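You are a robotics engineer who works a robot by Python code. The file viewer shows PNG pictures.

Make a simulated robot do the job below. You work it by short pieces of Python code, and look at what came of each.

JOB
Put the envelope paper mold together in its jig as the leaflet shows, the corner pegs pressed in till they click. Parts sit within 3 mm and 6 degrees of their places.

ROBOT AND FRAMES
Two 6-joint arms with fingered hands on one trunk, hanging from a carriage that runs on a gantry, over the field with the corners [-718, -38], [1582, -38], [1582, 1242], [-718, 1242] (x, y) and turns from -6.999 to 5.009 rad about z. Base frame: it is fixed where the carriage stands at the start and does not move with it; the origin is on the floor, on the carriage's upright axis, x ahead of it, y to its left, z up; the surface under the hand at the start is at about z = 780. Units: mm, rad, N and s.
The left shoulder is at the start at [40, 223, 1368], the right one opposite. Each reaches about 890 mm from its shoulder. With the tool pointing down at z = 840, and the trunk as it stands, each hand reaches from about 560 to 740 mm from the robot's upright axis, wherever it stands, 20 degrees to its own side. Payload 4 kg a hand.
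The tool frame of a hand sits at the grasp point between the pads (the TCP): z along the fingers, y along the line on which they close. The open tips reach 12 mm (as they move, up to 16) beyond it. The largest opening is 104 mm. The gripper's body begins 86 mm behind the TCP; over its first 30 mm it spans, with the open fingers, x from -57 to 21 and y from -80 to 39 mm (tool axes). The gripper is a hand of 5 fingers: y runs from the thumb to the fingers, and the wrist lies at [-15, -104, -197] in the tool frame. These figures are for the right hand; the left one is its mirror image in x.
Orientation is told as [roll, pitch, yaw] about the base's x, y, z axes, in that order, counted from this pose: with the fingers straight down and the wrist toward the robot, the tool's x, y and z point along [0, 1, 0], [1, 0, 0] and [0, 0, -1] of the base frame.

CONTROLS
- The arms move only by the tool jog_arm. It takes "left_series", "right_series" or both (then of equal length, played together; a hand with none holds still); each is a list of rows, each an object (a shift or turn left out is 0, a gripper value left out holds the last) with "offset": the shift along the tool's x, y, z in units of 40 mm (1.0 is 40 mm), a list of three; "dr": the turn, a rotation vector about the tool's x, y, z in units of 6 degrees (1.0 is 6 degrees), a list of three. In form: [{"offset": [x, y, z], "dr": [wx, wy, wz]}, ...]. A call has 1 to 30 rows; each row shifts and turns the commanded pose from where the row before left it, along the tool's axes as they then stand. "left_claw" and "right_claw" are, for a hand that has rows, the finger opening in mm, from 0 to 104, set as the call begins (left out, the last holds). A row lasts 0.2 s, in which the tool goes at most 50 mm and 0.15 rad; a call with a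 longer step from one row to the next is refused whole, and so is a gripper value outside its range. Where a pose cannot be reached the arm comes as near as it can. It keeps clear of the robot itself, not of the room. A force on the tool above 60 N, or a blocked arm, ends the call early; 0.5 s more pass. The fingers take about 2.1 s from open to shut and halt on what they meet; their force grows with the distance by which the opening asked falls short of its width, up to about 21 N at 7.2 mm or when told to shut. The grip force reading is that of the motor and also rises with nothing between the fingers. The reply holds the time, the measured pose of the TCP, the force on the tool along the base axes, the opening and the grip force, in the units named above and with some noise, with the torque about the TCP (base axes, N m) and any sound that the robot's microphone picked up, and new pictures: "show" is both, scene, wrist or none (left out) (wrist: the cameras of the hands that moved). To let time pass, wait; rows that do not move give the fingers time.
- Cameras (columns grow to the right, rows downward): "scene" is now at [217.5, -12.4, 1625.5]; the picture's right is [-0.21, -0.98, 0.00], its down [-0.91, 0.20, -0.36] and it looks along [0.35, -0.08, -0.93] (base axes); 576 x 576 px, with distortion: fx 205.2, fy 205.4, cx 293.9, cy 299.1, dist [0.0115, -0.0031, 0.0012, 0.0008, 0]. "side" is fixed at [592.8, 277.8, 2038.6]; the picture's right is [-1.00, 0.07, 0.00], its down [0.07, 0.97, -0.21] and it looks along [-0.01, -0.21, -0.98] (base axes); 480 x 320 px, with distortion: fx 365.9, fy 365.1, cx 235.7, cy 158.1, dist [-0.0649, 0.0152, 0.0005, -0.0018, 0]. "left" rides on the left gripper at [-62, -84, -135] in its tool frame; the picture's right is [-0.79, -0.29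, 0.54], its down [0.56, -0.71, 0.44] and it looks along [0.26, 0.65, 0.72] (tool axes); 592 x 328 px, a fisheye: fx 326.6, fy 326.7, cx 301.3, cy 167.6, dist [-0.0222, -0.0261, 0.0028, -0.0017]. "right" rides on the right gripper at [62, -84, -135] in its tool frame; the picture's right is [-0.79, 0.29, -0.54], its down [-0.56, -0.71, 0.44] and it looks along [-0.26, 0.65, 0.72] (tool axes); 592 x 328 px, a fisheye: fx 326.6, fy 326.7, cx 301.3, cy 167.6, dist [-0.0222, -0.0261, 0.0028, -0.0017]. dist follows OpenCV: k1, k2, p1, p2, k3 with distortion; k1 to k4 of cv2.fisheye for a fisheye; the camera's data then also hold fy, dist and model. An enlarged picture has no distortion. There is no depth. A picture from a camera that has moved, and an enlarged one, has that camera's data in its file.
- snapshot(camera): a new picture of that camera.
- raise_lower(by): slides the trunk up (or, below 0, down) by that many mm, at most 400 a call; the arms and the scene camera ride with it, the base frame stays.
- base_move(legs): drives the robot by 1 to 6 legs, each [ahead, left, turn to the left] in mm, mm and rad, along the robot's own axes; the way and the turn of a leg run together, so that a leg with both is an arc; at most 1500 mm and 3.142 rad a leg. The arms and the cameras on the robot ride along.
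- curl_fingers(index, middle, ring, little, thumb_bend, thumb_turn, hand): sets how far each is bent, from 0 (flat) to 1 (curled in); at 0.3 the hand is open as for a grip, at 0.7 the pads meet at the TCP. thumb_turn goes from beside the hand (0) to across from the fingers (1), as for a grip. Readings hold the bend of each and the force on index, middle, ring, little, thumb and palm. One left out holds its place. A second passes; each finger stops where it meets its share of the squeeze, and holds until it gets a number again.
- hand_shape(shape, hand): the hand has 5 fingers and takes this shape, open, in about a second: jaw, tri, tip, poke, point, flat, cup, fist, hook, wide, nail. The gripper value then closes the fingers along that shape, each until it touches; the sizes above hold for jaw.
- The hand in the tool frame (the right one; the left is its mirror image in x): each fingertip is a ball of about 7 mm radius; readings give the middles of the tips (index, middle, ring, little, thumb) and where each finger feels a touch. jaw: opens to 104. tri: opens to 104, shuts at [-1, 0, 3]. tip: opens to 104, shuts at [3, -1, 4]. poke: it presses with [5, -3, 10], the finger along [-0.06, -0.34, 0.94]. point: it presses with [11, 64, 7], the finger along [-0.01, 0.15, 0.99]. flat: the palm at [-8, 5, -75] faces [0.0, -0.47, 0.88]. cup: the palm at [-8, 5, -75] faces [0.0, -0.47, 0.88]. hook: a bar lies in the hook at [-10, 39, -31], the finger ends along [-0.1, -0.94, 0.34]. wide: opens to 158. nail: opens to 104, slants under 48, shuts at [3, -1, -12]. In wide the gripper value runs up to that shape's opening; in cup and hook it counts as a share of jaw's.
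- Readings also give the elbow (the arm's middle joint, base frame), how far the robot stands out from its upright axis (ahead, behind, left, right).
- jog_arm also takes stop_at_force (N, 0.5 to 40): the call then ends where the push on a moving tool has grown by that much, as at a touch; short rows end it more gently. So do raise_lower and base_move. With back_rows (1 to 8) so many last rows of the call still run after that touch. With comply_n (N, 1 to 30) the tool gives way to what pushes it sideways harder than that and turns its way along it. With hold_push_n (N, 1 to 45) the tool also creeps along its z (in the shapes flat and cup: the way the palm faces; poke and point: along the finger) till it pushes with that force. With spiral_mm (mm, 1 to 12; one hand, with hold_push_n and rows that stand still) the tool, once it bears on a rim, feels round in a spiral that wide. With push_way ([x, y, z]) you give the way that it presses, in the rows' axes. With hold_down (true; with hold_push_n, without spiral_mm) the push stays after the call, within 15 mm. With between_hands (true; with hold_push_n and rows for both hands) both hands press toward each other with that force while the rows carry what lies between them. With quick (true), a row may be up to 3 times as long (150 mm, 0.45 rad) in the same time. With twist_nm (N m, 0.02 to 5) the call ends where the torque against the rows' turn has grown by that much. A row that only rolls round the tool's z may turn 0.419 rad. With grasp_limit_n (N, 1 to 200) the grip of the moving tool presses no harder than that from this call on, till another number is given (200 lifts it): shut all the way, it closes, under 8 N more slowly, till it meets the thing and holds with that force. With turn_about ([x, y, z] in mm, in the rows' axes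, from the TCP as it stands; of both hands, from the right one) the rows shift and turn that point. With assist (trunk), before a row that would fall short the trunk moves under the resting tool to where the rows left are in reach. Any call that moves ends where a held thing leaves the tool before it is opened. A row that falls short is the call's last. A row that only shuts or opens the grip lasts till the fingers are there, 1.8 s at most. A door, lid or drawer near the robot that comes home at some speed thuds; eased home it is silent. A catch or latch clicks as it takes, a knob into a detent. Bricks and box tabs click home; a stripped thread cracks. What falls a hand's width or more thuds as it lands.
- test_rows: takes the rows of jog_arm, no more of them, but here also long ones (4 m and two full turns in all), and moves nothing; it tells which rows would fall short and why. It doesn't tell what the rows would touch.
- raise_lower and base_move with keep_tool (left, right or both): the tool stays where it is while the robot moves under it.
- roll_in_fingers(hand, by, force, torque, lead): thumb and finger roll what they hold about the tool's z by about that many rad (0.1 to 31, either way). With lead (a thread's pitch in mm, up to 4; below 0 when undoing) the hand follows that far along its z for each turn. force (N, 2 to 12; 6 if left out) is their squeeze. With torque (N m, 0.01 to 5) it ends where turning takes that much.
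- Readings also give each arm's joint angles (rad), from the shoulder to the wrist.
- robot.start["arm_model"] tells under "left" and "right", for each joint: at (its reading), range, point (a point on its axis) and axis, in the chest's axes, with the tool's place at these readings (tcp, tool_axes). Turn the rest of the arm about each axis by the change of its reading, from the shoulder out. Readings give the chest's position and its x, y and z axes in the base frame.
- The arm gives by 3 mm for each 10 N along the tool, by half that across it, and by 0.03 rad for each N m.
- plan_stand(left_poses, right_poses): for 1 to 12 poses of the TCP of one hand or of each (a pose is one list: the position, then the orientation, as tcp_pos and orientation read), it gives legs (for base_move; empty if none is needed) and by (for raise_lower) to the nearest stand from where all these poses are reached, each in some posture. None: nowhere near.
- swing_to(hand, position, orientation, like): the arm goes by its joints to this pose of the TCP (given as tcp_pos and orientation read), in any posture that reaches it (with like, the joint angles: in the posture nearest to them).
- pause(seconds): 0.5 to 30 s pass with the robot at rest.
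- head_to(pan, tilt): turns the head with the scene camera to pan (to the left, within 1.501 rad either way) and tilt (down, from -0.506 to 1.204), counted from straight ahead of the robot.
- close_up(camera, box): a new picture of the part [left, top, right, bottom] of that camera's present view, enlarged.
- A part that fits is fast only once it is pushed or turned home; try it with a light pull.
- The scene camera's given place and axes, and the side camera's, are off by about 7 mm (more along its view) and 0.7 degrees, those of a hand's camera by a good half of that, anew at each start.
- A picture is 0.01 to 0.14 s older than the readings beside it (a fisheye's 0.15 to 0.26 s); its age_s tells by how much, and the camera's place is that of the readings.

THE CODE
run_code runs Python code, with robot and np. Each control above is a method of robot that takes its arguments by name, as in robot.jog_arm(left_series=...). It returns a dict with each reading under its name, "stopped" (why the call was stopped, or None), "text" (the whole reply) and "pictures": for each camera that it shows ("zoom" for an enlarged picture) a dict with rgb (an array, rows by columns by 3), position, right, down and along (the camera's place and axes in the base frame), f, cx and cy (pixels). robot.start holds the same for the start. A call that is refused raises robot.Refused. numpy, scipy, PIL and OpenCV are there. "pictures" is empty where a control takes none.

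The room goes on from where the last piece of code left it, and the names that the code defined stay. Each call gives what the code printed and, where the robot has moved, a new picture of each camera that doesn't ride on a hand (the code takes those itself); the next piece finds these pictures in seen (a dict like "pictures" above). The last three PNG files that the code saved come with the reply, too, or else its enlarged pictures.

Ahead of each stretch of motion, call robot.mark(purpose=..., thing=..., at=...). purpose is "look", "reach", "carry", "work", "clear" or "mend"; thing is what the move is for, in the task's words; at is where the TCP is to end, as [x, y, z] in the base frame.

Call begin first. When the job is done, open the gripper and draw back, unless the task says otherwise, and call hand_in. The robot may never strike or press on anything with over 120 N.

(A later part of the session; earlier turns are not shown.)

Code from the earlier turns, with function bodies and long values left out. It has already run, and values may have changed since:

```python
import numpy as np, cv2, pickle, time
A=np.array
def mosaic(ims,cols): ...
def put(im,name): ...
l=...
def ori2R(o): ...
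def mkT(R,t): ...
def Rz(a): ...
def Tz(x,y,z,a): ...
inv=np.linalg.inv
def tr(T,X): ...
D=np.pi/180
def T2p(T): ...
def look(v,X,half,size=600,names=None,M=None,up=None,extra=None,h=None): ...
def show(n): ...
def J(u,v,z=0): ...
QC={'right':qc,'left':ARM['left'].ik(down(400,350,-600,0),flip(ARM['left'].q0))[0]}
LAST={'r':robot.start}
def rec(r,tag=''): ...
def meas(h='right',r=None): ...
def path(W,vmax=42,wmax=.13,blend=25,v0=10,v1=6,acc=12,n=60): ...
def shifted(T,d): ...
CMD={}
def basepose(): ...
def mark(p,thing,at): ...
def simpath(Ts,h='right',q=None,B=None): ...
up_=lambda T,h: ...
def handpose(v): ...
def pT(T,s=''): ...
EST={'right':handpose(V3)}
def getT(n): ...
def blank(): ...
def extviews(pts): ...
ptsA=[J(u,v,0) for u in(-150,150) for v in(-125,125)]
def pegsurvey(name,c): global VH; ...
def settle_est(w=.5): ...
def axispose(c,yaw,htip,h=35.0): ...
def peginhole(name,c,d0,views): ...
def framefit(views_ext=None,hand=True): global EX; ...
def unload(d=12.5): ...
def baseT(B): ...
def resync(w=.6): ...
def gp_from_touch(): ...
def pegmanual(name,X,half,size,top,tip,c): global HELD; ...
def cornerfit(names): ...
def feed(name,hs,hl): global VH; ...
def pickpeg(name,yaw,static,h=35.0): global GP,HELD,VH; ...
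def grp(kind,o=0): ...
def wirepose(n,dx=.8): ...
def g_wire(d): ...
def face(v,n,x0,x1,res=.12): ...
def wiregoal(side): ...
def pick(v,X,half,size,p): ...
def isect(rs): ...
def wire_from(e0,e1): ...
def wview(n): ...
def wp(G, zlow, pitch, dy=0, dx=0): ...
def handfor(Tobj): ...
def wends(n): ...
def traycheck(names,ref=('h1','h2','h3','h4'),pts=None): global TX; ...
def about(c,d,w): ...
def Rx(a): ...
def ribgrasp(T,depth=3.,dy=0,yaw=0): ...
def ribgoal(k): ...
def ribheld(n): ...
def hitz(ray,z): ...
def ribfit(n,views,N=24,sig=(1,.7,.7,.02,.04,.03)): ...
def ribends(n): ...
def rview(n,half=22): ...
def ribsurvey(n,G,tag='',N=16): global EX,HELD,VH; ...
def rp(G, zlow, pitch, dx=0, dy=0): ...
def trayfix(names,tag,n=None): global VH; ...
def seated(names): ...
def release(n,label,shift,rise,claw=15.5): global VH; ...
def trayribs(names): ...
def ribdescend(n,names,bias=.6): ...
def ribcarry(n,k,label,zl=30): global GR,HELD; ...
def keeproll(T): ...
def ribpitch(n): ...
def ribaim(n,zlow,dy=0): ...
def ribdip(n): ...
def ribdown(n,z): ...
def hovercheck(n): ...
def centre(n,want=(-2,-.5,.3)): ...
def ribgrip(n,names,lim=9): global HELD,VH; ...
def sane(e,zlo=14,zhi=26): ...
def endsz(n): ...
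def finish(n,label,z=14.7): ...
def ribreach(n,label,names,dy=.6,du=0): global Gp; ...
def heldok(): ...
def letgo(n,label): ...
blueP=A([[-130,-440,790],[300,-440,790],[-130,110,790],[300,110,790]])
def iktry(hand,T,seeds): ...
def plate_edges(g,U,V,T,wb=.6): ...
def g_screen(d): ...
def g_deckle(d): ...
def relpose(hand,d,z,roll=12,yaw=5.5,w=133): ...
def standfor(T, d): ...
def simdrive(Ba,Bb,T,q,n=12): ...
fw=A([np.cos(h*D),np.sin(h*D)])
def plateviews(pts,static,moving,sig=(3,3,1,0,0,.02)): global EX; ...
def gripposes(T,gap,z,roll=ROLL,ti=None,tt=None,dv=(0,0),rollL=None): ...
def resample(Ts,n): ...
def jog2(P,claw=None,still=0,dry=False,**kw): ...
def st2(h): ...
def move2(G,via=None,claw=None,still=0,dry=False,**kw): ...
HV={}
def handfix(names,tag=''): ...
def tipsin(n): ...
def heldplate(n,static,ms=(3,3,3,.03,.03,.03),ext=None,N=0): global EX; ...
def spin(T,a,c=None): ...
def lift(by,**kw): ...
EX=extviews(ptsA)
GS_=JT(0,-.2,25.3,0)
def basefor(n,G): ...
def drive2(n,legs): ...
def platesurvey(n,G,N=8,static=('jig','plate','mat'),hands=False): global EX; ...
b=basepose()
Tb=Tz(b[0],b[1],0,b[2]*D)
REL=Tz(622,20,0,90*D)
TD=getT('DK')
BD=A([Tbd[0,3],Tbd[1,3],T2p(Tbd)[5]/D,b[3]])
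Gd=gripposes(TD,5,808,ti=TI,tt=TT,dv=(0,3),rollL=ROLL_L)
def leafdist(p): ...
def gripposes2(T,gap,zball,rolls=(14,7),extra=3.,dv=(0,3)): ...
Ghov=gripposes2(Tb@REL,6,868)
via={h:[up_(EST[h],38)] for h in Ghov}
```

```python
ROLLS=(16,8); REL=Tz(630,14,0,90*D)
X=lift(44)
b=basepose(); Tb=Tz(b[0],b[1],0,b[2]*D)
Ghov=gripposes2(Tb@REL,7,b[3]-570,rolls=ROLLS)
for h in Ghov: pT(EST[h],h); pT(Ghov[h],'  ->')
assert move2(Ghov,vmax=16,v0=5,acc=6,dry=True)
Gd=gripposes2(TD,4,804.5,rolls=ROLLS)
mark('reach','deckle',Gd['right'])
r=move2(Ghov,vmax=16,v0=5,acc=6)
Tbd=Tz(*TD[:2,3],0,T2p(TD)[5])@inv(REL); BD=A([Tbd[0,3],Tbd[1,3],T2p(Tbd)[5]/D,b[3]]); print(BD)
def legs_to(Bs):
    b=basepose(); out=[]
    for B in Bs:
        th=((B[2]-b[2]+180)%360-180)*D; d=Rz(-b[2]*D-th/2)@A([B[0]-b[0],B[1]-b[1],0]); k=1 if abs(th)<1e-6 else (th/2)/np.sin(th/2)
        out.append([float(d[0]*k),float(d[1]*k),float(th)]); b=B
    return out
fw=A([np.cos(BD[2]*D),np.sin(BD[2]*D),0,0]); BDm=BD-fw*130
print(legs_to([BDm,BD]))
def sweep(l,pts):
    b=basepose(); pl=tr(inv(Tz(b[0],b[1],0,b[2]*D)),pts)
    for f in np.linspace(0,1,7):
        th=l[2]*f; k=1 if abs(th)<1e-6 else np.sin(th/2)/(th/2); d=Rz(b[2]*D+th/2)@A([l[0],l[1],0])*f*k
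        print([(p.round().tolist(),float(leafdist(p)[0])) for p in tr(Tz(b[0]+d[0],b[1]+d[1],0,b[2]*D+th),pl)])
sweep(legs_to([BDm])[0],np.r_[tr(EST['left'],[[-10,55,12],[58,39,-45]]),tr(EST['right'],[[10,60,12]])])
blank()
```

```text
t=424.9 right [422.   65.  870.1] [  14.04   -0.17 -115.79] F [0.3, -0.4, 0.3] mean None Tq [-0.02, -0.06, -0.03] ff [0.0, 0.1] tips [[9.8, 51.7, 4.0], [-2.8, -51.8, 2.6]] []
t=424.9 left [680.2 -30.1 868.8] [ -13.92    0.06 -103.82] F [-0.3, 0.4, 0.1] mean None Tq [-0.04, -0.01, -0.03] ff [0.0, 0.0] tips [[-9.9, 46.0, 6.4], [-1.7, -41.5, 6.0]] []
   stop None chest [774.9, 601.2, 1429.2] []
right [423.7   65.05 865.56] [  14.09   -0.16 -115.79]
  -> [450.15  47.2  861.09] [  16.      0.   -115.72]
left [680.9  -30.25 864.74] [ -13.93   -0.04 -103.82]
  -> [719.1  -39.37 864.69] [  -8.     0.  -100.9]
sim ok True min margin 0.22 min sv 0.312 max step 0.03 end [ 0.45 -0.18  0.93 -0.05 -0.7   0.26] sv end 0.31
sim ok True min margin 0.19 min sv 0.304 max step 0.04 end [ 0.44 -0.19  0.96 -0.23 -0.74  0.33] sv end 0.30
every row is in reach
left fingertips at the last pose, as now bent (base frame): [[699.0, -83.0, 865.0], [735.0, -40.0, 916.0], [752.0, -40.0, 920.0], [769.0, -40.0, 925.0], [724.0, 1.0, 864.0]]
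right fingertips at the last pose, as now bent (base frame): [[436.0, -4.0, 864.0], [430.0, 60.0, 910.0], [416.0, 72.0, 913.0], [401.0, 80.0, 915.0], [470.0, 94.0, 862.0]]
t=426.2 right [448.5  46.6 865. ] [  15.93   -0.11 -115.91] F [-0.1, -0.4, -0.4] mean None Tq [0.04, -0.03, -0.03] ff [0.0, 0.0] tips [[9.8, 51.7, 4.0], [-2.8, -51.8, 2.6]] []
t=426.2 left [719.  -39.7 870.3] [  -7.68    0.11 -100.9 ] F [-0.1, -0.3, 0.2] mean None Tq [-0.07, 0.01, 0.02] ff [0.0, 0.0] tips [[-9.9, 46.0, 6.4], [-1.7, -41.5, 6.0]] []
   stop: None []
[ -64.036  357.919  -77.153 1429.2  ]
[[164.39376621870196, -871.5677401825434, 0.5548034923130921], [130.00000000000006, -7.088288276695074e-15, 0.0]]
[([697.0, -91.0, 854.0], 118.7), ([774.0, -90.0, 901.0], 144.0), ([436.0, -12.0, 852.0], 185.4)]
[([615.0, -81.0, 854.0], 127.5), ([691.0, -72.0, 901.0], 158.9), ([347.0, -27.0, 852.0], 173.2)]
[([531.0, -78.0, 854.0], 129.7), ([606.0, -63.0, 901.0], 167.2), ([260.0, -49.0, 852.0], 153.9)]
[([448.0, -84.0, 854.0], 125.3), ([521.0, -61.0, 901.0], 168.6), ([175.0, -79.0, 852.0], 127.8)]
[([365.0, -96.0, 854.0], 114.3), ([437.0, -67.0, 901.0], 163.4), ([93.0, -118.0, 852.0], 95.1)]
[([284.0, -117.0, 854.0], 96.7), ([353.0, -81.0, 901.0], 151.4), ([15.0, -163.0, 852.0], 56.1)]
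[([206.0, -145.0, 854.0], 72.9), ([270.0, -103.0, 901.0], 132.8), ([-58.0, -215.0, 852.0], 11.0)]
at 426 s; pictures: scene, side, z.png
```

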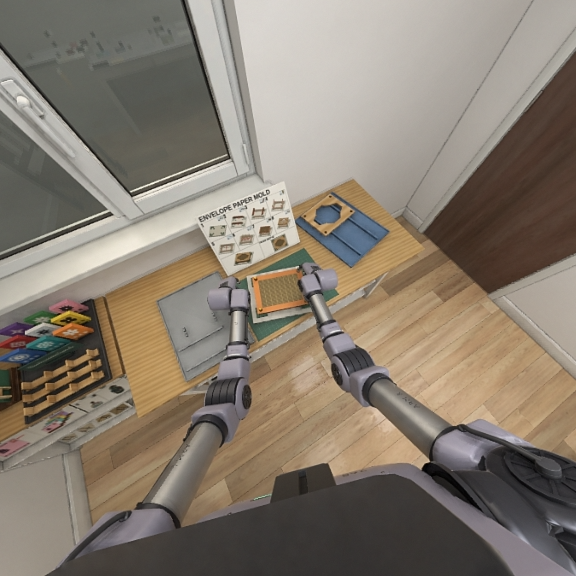

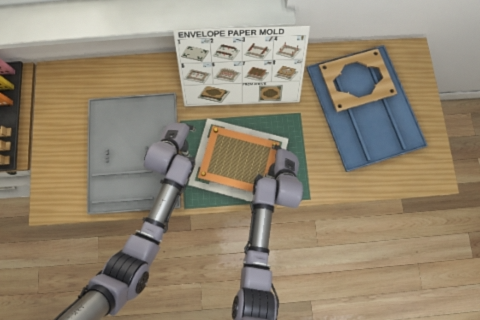

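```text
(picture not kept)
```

```python
import inspect
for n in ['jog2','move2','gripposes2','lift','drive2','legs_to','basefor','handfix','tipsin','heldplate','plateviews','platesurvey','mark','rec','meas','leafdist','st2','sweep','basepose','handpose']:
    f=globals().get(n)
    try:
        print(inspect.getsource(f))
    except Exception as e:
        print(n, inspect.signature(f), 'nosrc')
print(BD,BDm,basepose() if True else None)
blank()
```

```text
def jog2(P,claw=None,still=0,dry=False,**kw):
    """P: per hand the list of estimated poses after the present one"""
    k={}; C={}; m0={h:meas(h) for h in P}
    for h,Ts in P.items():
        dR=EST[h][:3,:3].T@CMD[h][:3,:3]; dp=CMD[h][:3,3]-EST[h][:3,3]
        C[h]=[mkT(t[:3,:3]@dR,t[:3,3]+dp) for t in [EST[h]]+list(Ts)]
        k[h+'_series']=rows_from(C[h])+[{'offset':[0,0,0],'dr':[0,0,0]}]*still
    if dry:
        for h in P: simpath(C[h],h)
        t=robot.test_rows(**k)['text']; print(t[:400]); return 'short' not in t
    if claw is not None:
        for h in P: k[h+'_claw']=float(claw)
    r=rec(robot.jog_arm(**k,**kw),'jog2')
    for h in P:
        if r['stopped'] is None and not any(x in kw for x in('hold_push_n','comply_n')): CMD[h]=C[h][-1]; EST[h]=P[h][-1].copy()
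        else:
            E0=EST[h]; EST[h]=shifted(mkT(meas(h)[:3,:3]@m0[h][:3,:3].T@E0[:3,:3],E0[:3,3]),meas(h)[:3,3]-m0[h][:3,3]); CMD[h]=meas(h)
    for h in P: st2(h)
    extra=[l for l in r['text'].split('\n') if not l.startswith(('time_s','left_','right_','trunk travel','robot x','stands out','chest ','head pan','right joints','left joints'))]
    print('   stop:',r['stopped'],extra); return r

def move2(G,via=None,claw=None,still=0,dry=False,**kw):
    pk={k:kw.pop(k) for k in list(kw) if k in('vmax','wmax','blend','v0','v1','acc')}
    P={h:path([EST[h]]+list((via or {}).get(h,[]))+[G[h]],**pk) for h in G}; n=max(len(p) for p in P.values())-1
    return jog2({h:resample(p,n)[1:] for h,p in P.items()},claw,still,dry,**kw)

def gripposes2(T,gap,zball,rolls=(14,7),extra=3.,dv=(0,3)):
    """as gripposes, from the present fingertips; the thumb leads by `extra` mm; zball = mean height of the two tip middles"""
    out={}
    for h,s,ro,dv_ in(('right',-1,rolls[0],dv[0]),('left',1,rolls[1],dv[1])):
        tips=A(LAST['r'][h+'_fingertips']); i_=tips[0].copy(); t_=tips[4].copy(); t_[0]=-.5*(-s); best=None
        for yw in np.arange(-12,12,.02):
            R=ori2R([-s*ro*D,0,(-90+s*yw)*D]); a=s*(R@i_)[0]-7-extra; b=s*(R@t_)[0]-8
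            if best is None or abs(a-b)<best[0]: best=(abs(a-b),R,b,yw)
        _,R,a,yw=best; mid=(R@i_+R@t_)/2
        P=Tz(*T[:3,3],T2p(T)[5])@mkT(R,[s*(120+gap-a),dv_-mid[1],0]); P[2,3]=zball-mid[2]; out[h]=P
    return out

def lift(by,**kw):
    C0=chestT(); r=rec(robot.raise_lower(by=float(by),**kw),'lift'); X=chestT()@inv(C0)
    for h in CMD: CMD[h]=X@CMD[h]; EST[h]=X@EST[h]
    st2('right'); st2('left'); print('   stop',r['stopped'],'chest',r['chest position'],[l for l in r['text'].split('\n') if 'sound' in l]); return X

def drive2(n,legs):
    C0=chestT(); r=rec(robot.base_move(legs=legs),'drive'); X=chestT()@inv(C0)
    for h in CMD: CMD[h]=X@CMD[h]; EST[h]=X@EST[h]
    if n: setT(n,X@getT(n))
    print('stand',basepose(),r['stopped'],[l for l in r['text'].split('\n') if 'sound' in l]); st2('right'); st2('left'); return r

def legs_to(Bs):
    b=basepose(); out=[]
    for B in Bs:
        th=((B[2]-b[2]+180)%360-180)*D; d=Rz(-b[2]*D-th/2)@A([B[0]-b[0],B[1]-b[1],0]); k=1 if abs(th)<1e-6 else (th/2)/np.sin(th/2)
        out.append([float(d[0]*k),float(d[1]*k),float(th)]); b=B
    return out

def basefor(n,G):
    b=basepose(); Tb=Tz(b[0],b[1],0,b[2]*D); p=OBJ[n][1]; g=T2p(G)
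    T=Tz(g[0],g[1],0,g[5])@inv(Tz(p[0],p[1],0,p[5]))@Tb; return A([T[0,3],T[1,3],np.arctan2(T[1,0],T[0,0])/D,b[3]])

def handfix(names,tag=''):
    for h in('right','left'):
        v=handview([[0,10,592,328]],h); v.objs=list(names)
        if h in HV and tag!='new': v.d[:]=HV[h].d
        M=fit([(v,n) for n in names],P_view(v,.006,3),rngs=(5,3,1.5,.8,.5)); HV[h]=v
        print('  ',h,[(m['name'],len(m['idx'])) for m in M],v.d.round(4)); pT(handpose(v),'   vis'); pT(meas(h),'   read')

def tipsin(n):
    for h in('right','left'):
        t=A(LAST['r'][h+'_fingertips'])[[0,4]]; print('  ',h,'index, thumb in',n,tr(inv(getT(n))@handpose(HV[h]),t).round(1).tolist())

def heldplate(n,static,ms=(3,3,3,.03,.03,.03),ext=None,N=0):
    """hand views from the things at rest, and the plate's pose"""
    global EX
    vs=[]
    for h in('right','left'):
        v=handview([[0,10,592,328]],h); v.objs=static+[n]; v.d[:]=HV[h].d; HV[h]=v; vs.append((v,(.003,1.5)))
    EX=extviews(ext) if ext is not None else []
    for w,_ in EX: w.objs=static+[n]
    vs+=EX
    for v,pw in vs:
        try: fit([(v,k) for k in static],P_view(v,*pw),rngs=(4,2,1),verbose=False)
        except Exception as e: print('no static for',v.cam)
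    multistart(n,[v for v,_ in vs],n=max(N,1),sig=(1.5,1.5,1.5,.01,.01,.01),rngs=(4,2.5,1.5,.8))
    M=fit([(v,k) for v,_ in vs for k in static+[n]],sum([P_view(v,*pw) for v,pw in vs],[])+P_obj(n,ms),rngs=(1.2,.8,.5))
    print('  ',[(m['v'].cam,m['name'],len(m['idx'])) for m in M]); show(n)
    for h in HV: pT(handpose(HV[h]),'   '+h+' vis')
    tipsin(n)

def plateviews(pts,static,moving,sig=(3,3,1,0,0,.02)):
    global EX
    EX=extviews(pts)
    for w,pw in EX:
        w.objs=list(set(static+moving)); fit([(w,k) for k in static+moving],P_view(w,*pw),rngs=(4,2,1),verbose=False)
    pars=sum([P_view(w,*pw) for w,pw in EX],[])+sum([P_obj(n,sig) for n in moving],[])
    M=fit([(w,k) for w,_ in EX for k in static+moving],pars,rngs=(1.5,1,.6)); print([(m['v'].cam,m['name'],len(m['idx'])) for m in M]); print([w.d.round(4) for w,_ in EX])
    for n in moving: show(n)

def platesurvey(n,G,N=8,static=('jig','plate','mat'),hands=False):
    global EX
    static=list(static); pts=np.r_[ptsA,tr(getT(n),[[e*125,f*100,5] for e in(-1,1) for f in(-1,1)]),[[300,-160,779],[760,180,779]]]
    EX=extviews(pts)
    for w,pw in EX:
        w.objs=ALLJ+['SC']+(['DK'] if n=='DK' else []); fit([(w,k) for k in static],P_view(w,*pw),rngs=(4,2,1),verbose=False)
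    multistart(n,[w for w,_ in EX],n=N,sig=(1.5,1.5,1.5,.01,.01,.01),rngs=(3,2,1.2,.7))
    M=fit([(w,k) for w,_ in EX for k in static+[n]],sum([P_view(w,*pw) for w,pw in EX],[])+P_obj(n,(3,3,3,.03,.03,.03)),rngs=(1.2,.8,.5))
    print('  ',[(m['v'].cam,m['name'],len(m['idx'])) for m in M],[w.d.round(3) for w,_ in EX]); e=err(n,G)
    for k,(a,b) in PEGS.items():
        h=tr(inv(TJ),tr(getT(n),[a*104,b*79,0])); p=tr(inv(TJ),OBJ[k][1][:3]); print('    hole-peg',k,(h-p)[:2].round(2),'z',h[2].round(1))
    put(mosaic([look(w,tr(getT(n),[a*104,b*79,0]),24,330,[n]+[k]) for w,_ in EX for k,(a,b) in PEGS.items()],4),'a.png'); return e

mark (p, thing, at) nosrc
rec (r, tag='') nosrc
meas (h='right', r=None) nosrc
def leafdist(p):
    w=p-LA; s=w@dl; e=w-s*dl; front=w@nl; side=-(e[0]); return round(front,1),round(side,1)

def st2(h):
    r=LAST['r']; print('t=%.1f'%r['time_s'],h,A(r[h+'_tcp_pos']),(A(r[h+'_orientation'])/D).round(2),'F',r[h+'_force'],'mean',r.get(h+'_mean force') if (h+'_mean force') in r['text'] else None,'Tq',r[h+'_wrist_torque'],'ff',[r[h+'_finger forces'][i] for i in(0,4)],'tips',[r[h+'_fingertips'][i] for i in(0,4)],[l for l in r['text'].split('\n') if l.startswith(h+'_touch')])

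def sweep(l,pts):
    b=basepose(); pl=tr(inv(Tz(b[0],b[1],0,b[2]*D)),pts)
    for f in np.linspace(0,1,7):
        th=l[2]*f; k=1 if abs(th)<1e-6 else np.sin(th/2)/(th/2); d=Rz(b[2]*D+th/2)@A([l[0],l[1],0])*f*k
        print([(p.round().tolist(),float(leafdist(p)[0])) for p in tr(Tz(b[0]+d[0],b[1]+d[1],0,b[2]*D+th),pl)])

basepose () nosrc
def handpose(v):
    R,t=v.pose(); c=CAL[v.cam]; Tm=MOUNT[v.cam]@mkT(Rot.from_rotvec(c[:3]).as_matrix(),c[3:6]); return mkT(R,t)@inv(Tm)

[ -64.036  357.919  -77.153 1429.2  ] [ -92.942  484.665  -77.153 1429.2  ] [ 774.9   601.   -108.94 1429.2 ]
at 426 s; pictures: z.png
```

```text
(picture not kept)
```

```python
L=legs_to([BDm,BD]); print(L)
print(EST['right'][:3,3],EST['left'][:3,3],meas('right')[:3,3],meas('left')[:3,3])
r=drive2(None,L)
robot.pause(seconds=0.5) if False else None
blank()
```

```text
[[164.39376621870196, -871.5677401825434, 0.5548034923130921], [130.00000000000006, -7.088288276695074e-15, 0.0]]
[450.147  47.2   861.09 ] [719.1   -39.371 864.686] [448.5  46.6 865. ] [719.  -39.7 870.3]
stand [ -42.7    348.1    -76.261 1429.8  ] None []
t=432.0 right [ -18.3 -293.4  865.5] [ 15.87  -0.17 -83.08] F [-0.4, 0.6, -0.3] mean None Tq [0.0, 0.03, 0.03] ff [0.0, 0.1] tips [[9.8, 51.7, 4.0], [-2.8, -51.8, 2.6]] []
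t=432.0 left [ 255.6 -221.7  869.4] [ -7.68   0.06 -68.18] F [-0.1, 0.4, 0.3] mean None Tq [0.02, 0.01, -0.01] ff [0.1, 0.0] tips [[-9.9, 46.0, 6.4], [-1.7, -41.5, 6.0]] []
at 432 s; pictures: scene, side, z.png
```

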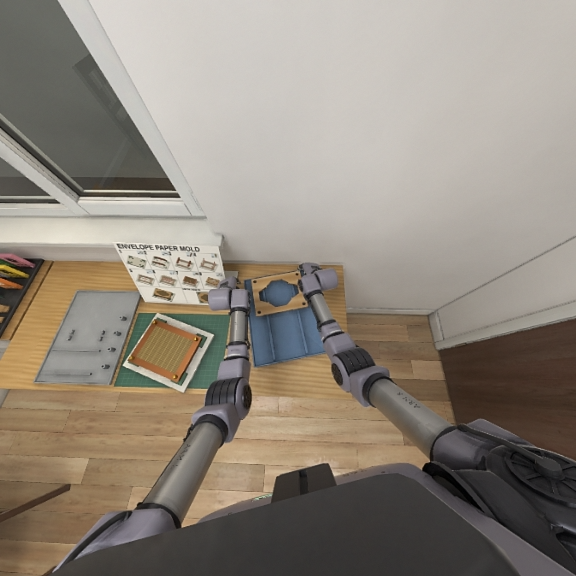

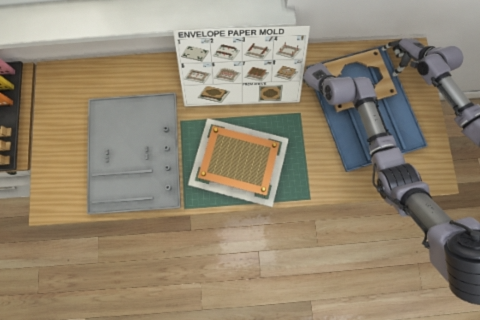

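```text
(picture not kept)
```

```python
show('DK')
DK0=getT('DK').copy()
plateviews(np.r_[blueP,ptsA],['jig','plate'],['DK'])
handfix(['DK'],'new'); tipsin('DK')
put(mosaic([look(w,getT('DK')[:3,3],170,560,['DK']) for w,_ in EX],2),'a.png')
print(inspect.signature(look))
```

```text
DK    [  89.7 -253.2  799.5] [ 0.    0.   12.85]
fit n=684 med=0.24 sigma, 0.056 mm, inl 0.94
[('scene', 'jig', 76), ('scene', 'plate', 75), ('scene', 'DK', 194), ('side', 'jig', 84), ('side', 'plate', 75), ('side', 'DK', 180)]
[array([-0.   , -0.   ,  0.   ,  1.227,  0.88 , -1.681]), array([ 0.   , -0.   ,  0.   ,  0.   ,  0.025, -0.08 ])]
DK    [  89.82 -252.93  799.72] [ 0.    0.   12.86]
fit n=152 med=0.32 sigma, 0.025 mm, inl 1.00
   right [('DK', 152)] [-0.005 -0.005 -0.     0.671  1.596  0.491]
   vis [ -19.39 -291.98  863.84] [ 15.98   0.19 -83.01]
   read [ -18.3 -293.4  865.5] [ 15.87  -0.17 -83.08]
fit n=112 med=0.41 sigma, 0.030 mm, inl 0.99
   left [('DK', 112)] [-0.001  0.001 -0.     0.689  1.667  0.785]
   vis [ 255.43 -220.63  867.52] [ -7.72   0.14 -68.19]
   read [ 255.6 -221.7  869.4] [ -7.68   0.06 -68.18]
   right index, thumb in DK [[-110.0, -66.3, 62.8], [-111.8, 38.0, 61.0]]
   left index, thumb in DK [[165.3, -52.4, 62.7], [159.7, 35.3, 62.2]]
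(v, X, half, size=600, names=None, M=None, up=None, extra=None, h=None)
at 432 s; pictures: a.png
```

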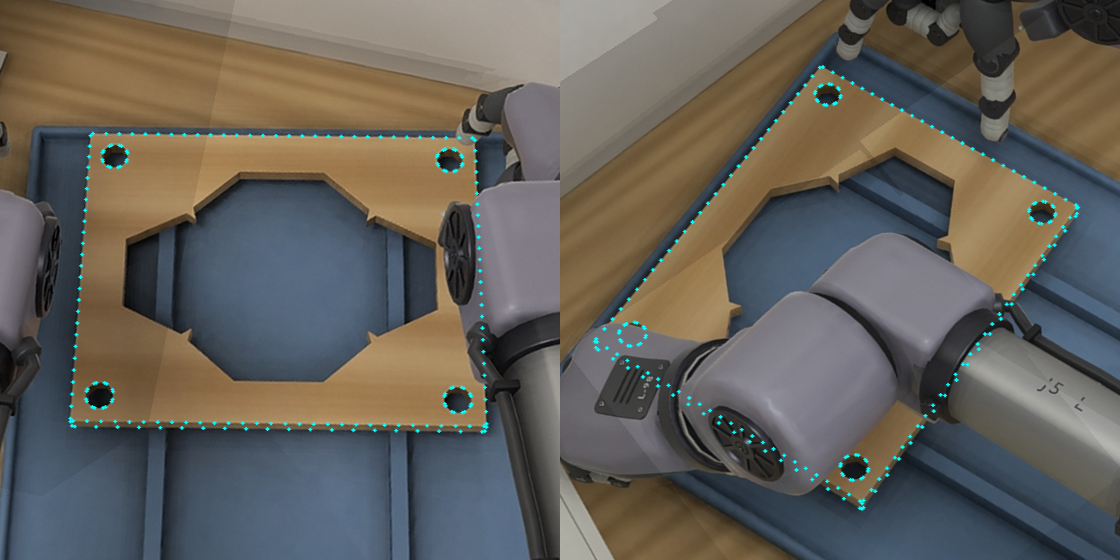

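```python
for h in HV: EST[h]=handpose(HV[h])
for h in HV: pT(CMD[h],'CMD '+h); pT(meas(h),'meas'); print(LAST['r'][h+'_joints'] if h+'_joints' in LAST['r'] else [k for k in LAST['r'] if 'joint' in k])
G=gripposes2(getT('DK'),4,804.8,rolls=ROLLS)
for h in G:
    pT(G[h],h); t=A(LAST['r'][h+'_fingertips']); print(tr(inv(getT('DK'))@G[h],t).round(1).tolist())
    print(G[h][:3,3]-EST[h][:3,3])
print(LAST['r']['text'])
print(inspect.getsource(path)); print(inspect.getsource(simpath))
blank()
```

```text
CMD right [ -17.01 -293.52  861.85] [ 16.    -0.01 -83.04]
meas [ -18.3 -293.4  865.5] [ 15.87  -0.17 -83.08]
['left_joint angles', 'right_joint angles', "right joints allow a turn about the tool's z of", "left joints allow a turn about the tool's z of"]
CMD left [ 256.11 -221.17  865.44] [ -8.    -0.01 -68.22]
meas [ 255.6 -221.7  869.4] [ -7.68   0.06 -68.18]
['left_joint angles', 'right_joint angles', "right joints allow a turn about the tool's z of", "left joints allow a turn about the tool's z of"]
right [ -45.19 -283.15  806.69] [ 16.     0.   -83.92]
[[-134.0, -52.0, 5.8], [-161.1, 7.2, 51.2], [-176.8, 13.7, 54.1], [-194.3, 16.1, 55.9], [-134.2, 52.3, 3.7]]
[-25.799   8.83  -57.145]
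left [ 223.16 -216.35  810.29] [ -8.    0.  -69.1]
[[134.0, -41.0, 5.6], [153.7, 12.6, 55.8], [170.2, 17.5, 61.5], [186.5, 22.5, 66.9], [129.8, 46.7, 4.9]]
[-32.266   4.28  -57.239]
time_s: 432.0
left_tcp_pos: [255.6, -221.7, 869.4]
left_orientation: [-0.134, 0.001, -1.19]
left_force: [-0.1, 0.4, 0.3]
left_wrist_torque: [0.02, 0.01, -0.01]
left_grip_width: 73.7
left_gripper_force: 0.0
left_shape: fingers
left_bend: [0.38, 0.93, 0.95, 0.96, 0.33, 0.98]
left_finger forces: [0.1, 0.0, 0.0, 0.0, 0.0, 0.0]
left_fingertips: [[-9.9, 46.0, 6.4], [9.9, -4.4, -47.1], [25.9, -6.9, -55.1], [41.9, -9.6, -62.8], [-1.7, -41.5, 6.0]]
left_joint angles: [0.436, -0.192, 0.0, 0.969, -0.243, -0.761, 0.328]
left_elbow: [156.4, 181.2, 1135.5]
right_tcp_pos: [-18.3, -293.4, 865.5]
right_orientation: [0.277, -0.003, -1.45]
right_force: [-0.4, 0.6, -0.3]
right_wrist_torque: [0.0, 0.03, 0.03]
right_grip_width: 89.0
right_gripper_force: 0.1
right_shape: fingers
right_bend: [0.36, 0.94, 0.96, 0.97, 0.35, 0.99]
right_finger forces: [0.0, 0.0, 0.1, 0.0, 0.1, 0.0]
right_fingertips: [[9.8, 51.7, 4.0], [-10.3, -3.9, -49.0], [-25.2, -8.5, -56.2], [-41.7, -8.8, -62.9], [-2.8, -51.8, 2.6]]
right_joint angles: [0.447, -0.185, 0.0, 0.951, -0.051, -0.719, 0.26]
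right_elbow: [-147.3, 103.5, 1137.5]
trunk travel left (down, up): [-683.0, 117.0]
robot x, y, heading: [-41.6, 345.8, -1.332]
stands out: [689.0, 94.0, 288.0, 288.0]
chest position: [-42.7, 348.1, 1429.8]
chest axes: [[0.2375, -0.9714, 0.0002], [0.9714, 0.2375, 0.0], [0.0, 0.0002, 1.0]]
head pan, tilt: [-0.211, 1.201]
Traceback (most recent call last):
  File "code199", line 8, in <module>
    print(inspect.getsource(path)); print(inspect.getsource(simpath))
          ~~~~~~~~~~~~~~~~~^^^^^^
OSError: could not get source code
at 432 s; pictures: none, as the robot has not moved
```

```python
mid0=(EST['right'][:3,3]+EST['left'][:3,3])/2; mid1=(G['right'][:3,3]+G['left'][:3,3])/2
a0=EST['left'][:3,3]-EST['right'][:3,3]; a1=G['left'][:3,3]-G['right'][:3,3]
dth=np.arctan2(a1[1],a1[0])-np.arctan2(a0[1],a0[0]); print(dth/D,np.linalg.norm(a0[:2]),np.linalg.norm(a1[:2]))
X=Tz(mid1[0],mid1[1],0,dth)@inv(Tz(mid0[0],mid0[1],0,0)); b=basepose(); Tn=X@Tz(b[0],b[1],0,b[2]*D)
Bn=A([Tn[0,3],Tn[1,3],np.arctan2(Tn[1,0],Tn[0,0])/D]); print(b,Bn,BD); L=legs_to([Bn]); print(L)
mark('reach','deckle',G['right'])
r=drive2(None,L)
r=rec(robot.pause(seconds=0.5),'pause') if False else r
handfix(['DK']); tipsin('DK')
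blank()
```

```text
-0.575808208962437 283.9331623971992 276.5436857603087
[ -42.7    348.1    -76.261 1429.8  ] [-65.65  356.24  -76.837] [ -64.036  357.919  -77.153 1429.2  ]
[[-13.25487098190767, -20.4274941233448, -0.010049749106405893]]
stand [ -66.7    355.5    -76.798 1430.1  ] None []
t=433.0 right [ -47.9 -285.2  865.5] [ 15.93   0.06 -83.59] F [0.0, 0.0, -0.5] mean None Tq [0.0, -0.01, -0.03] ff [0.0, 0.0] tips [[9.8, 51.7, 4.0], [-2.8, -51.8, 2.6]] []
t=433.0 left [ 227.4 -216.2  869.7] [ -7.73   0.11 -68.7 ] F [-0.4, 0.1, -0.3] mean None Tq [0.01, -0.01, -0.02] ff [0.0, 0.0] tips [[-9.9, 46.0, 6.4], [-1.7, -41.5, 6.0]] []
fit n=163 med=0.30 sigma, 0.032 mm, inl 1.00
   right [('DK', 163)] [ 0.002 -0.002  0.001  0.159  0.745  0.025]
   vis [ -47.92 -284.93  865.14] [ 16.09  -0.01 -83.56]
   read [ -47.9 -285.2  865.5] [ 15.93   0.06 -83.59]
fit n=113 med=0.54 sigma, 0.036 mm, inl 1.00
   left [('DK', 113)] [ 0.001 -0.001  0.    -0.018  0.574  0.997]
   vis [ 227.98 -216.4   868.76] [ -7.73   0.06 -68.7 ]
   read [ 227.4 -216.2  869.7] [ -7.73   0.11 -68.7 ]
   right index, thumb in DK [[-136.7, -53.1, 64.3], [-137.6, 51.2, 62.1]]
   left index, thumb in DK [[139.0, -42.2, 64.0], [134.3, 45.6, 63.4]]
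at 433 s; pictures: scene, side, z.png
```

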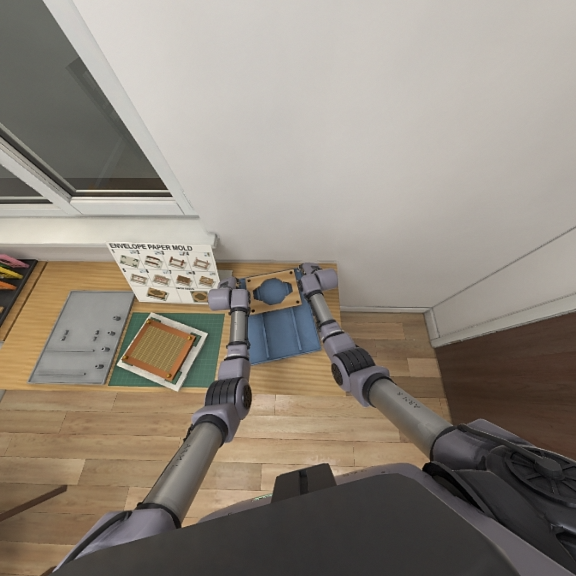

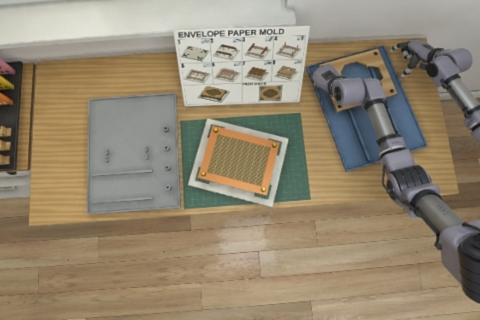

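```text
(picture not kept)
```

```python
for h in HV: EST[h]=handpose(HV[h])
Tl=shifted(EST['left'],[0,0,-58.5])
box=A([[x,y,z] for x in(-24,61) for y in(-55,45) for z in(-129,-100,-70,-45)])
for p,q in zip(box,tr(Tl,box)):
    if p[0]>0: print(p,q.round(),leafdist(q))
cam=tr(Tl,[[-62,-84,-135]])[0]; print(cam,leafdist(cam))
for p in A(LAST['r']['left_fingertips']): q=tr(Tl,[p])[0]; print(q.round(),leafdist(q))
EX=extviews(np.r_[blueP,ptsA])
put(mosaic([look(w,A([280,-230,880]),130,600) for w,_ in EX],2),'a.png')
```

```text
[  61  -55 -129] [ 281. -137.  930.] (np.float64(118.1), np.float64(31.1))
[  61  -55 -100] [ 277. -138.  901.] (np.float64(102.2), np.float64(35.3))
[ 61 -55 -70] [ 273. -140.  871.] (np.float64(85.8), np.float64(39.6))
[ 61 -55 -45] [ 270. -141.  847.] (np.float64(72.1), np.float64(43.2))
[  61   45 -129] [ 317. -230.  930.] (np.float64(38.0), np.float64(-6.3))
[  61   45 -100] [ 313. -232.  901.] (np.float64(22.1), np.float64(-2.1))
[ 61  45 -70] [ 309. -233.  871.] (np.float64(5.7), np.float64(2.2))
[ 61  45 -45] [ 306. -234.  847.] (np.float64(-8.0), np.float64(5.8))
[ 157.191 -153.98   952.455] (np.float64(115.1), np.float64(153.8))
[ 235. -263.  805.] (np.float64(-54.1), np.float64(77.8))
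[ 241. -206.  856.] (np.float64(20.4), np.float64(70.8))
[ 256. -198.  861.] (np.float64(30.6), np.float64(55.9))
[ 271. -189.  867.] (np.float64(40.9), np.float64(41.2))
[ 211. -179.  805.] (np.float64(18.2), np.float64(102.9))
at 433 s; pictures: a.png
```

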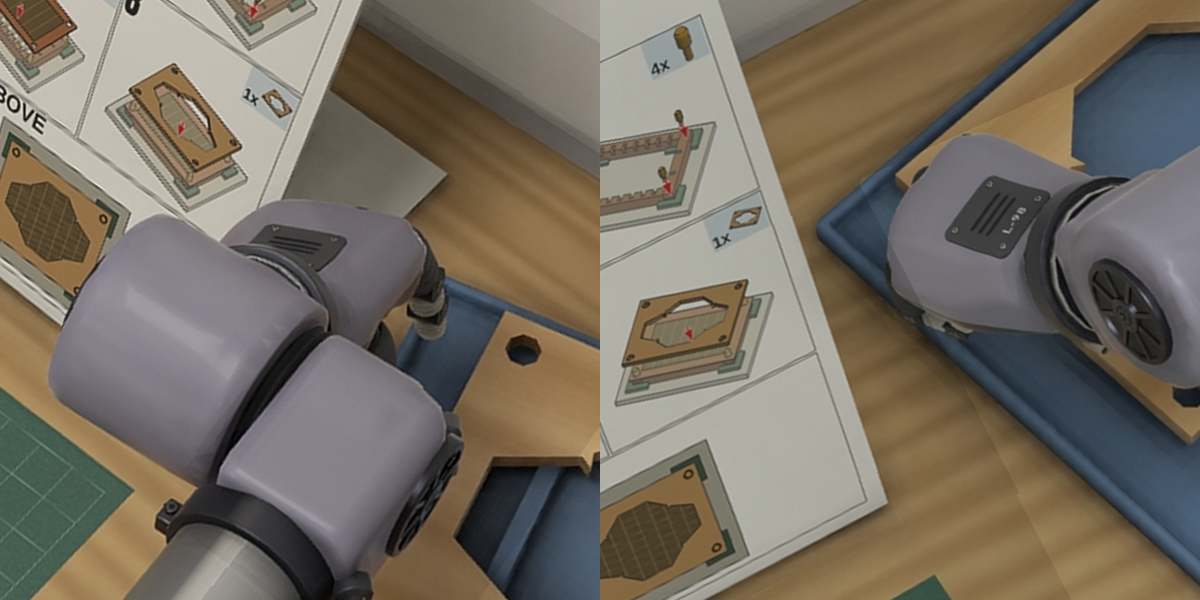

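```python
X=lift(-58.3,stop_at_force=4)
r=rec(robot.pause(seconds=0.5),'pause')
handfix(['DK']); tipsin('DK')
put(mosaic([look(HV[h],tr(handpose(HV[h]),[[0,0,4]])[0],75,560,['DK']) for h in('right','left')],2),'a.png')
```

```text
t=437.4 right [ -47.  -284.5  806.2] [ 15.93   0.06 -83.59] F [0.1, -0.6, -0.3] mean None Tq [-0.03, 0.03, 0.01] ff [0.0, 0.1] tips [[9.8, 51.7, 4.0], [-2.8, -51.8, 2.6]] []
t=437.4 left [ 227.9 -216.3  812.7] [ -7.73   0.11 -68.7 ] F [-1.2, 0.2, -0.2] mean None Tq [0.0, 0.04, -0.01] ff [0.0, 0.0] tips [[-9.9, 46.0, 6.4], [-1.7, -41.5, 6.0]] []
   stop None chest [-65.8, 355.9, 1374.5] []
fit n=136 med=0.27 sigma, 0.022 mm, inl 1.00
   right [('DK', 136)] [ 0.001 -0.     0.     1.497  0.53   0.09 ]
   vis [ -48.45 -284.94  806.41] [ 15.95   0.04 -83.57]
   read [ -47.  -284.6  806.3] [ 15.93   0.06 -83.59]
fit n=101 med=0.39 sigma, 0.024 mm, inl 1.00
   left [('DK', 101)] [0.001 0.    0.    1.682 1.013 1.318]
   vis [ 227.07 -216.29  810.53] [ -7.75   0.07 -68.73]
   read [ 227.9 -216.2  812.7] [ -7.73   0.11 -68.7 ]
   right index, thumb in DK [[-137.3, -53.0, 5.5], [-138.1, 51.3, 3.5]]
   left index, thumb in DK [[138.1, -41.9, 5.7], [133.4, 45.9, 5.1]]
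at 438 s; pictures: scene, side, a.png
```

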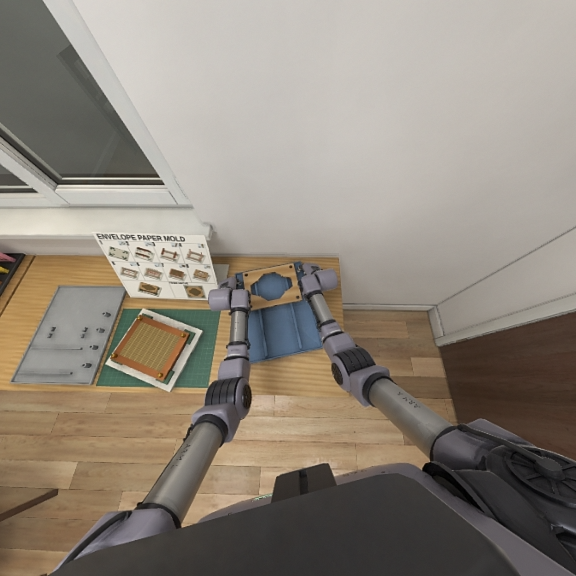

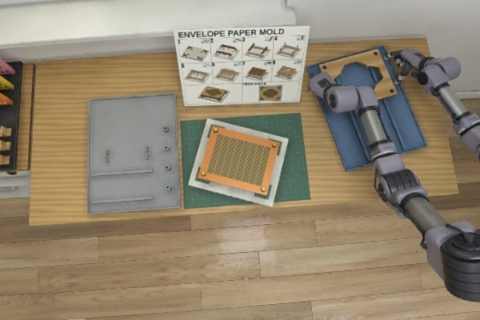

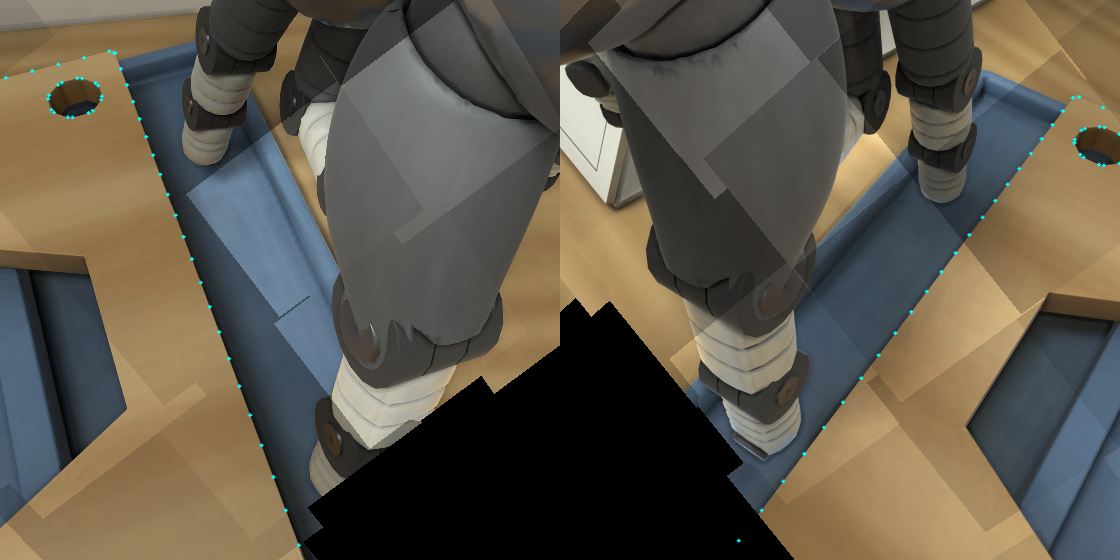

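```python
cands=[k for k,v in globals().items() if isinstance(v,list) and len(v)>50]
print(cands)
for k in cands:
    v=globals()[k]; print(k,len(v),type(v[-1]), (v[-1][:2] if isinstance(v[-1],tuple) else '').__repr__()[:200])
blank()
```

```text
['O', 'res', 'LOG', 'out', 'OLOG']
O 75 <class 'tuple'> ('right', 18)
res 2376 <class 'tuple'> ([1100, 640, 0, 1500], array([-1.   ,  0.581, -1.   , -1.   , -1.   , -1.   , -1.   ]))
LOG 212 <class 'tuple'> ('pause', {'stopped': None, 'text': 'time_s: 437.9\nleft_tcp_pos: [227.9, -216.2, 812.7]\nleft_orientation: [-0.135, 0.002, -1.199]\nleft_force: [0.3, 0.0, 0.1]\nleft_mean force: [-0.15, -0.04, 0.0]\n
out 144 <class 'tuple'> (np.float64(-1.0), 760)
OLOG 85 <class 'tuple'> ('R1 down', array([[  0.301,   0.952,   0.049, 598.54 ],
       [  0.953,  -0.3  ,  -0.042,   6.429],
       [ -0.025,   0.059,  -0.998, 823.708],
       [  0.   ,   0.   ,   0.   ,   1.   ]]))
at 438 s; pictures: z.png
```

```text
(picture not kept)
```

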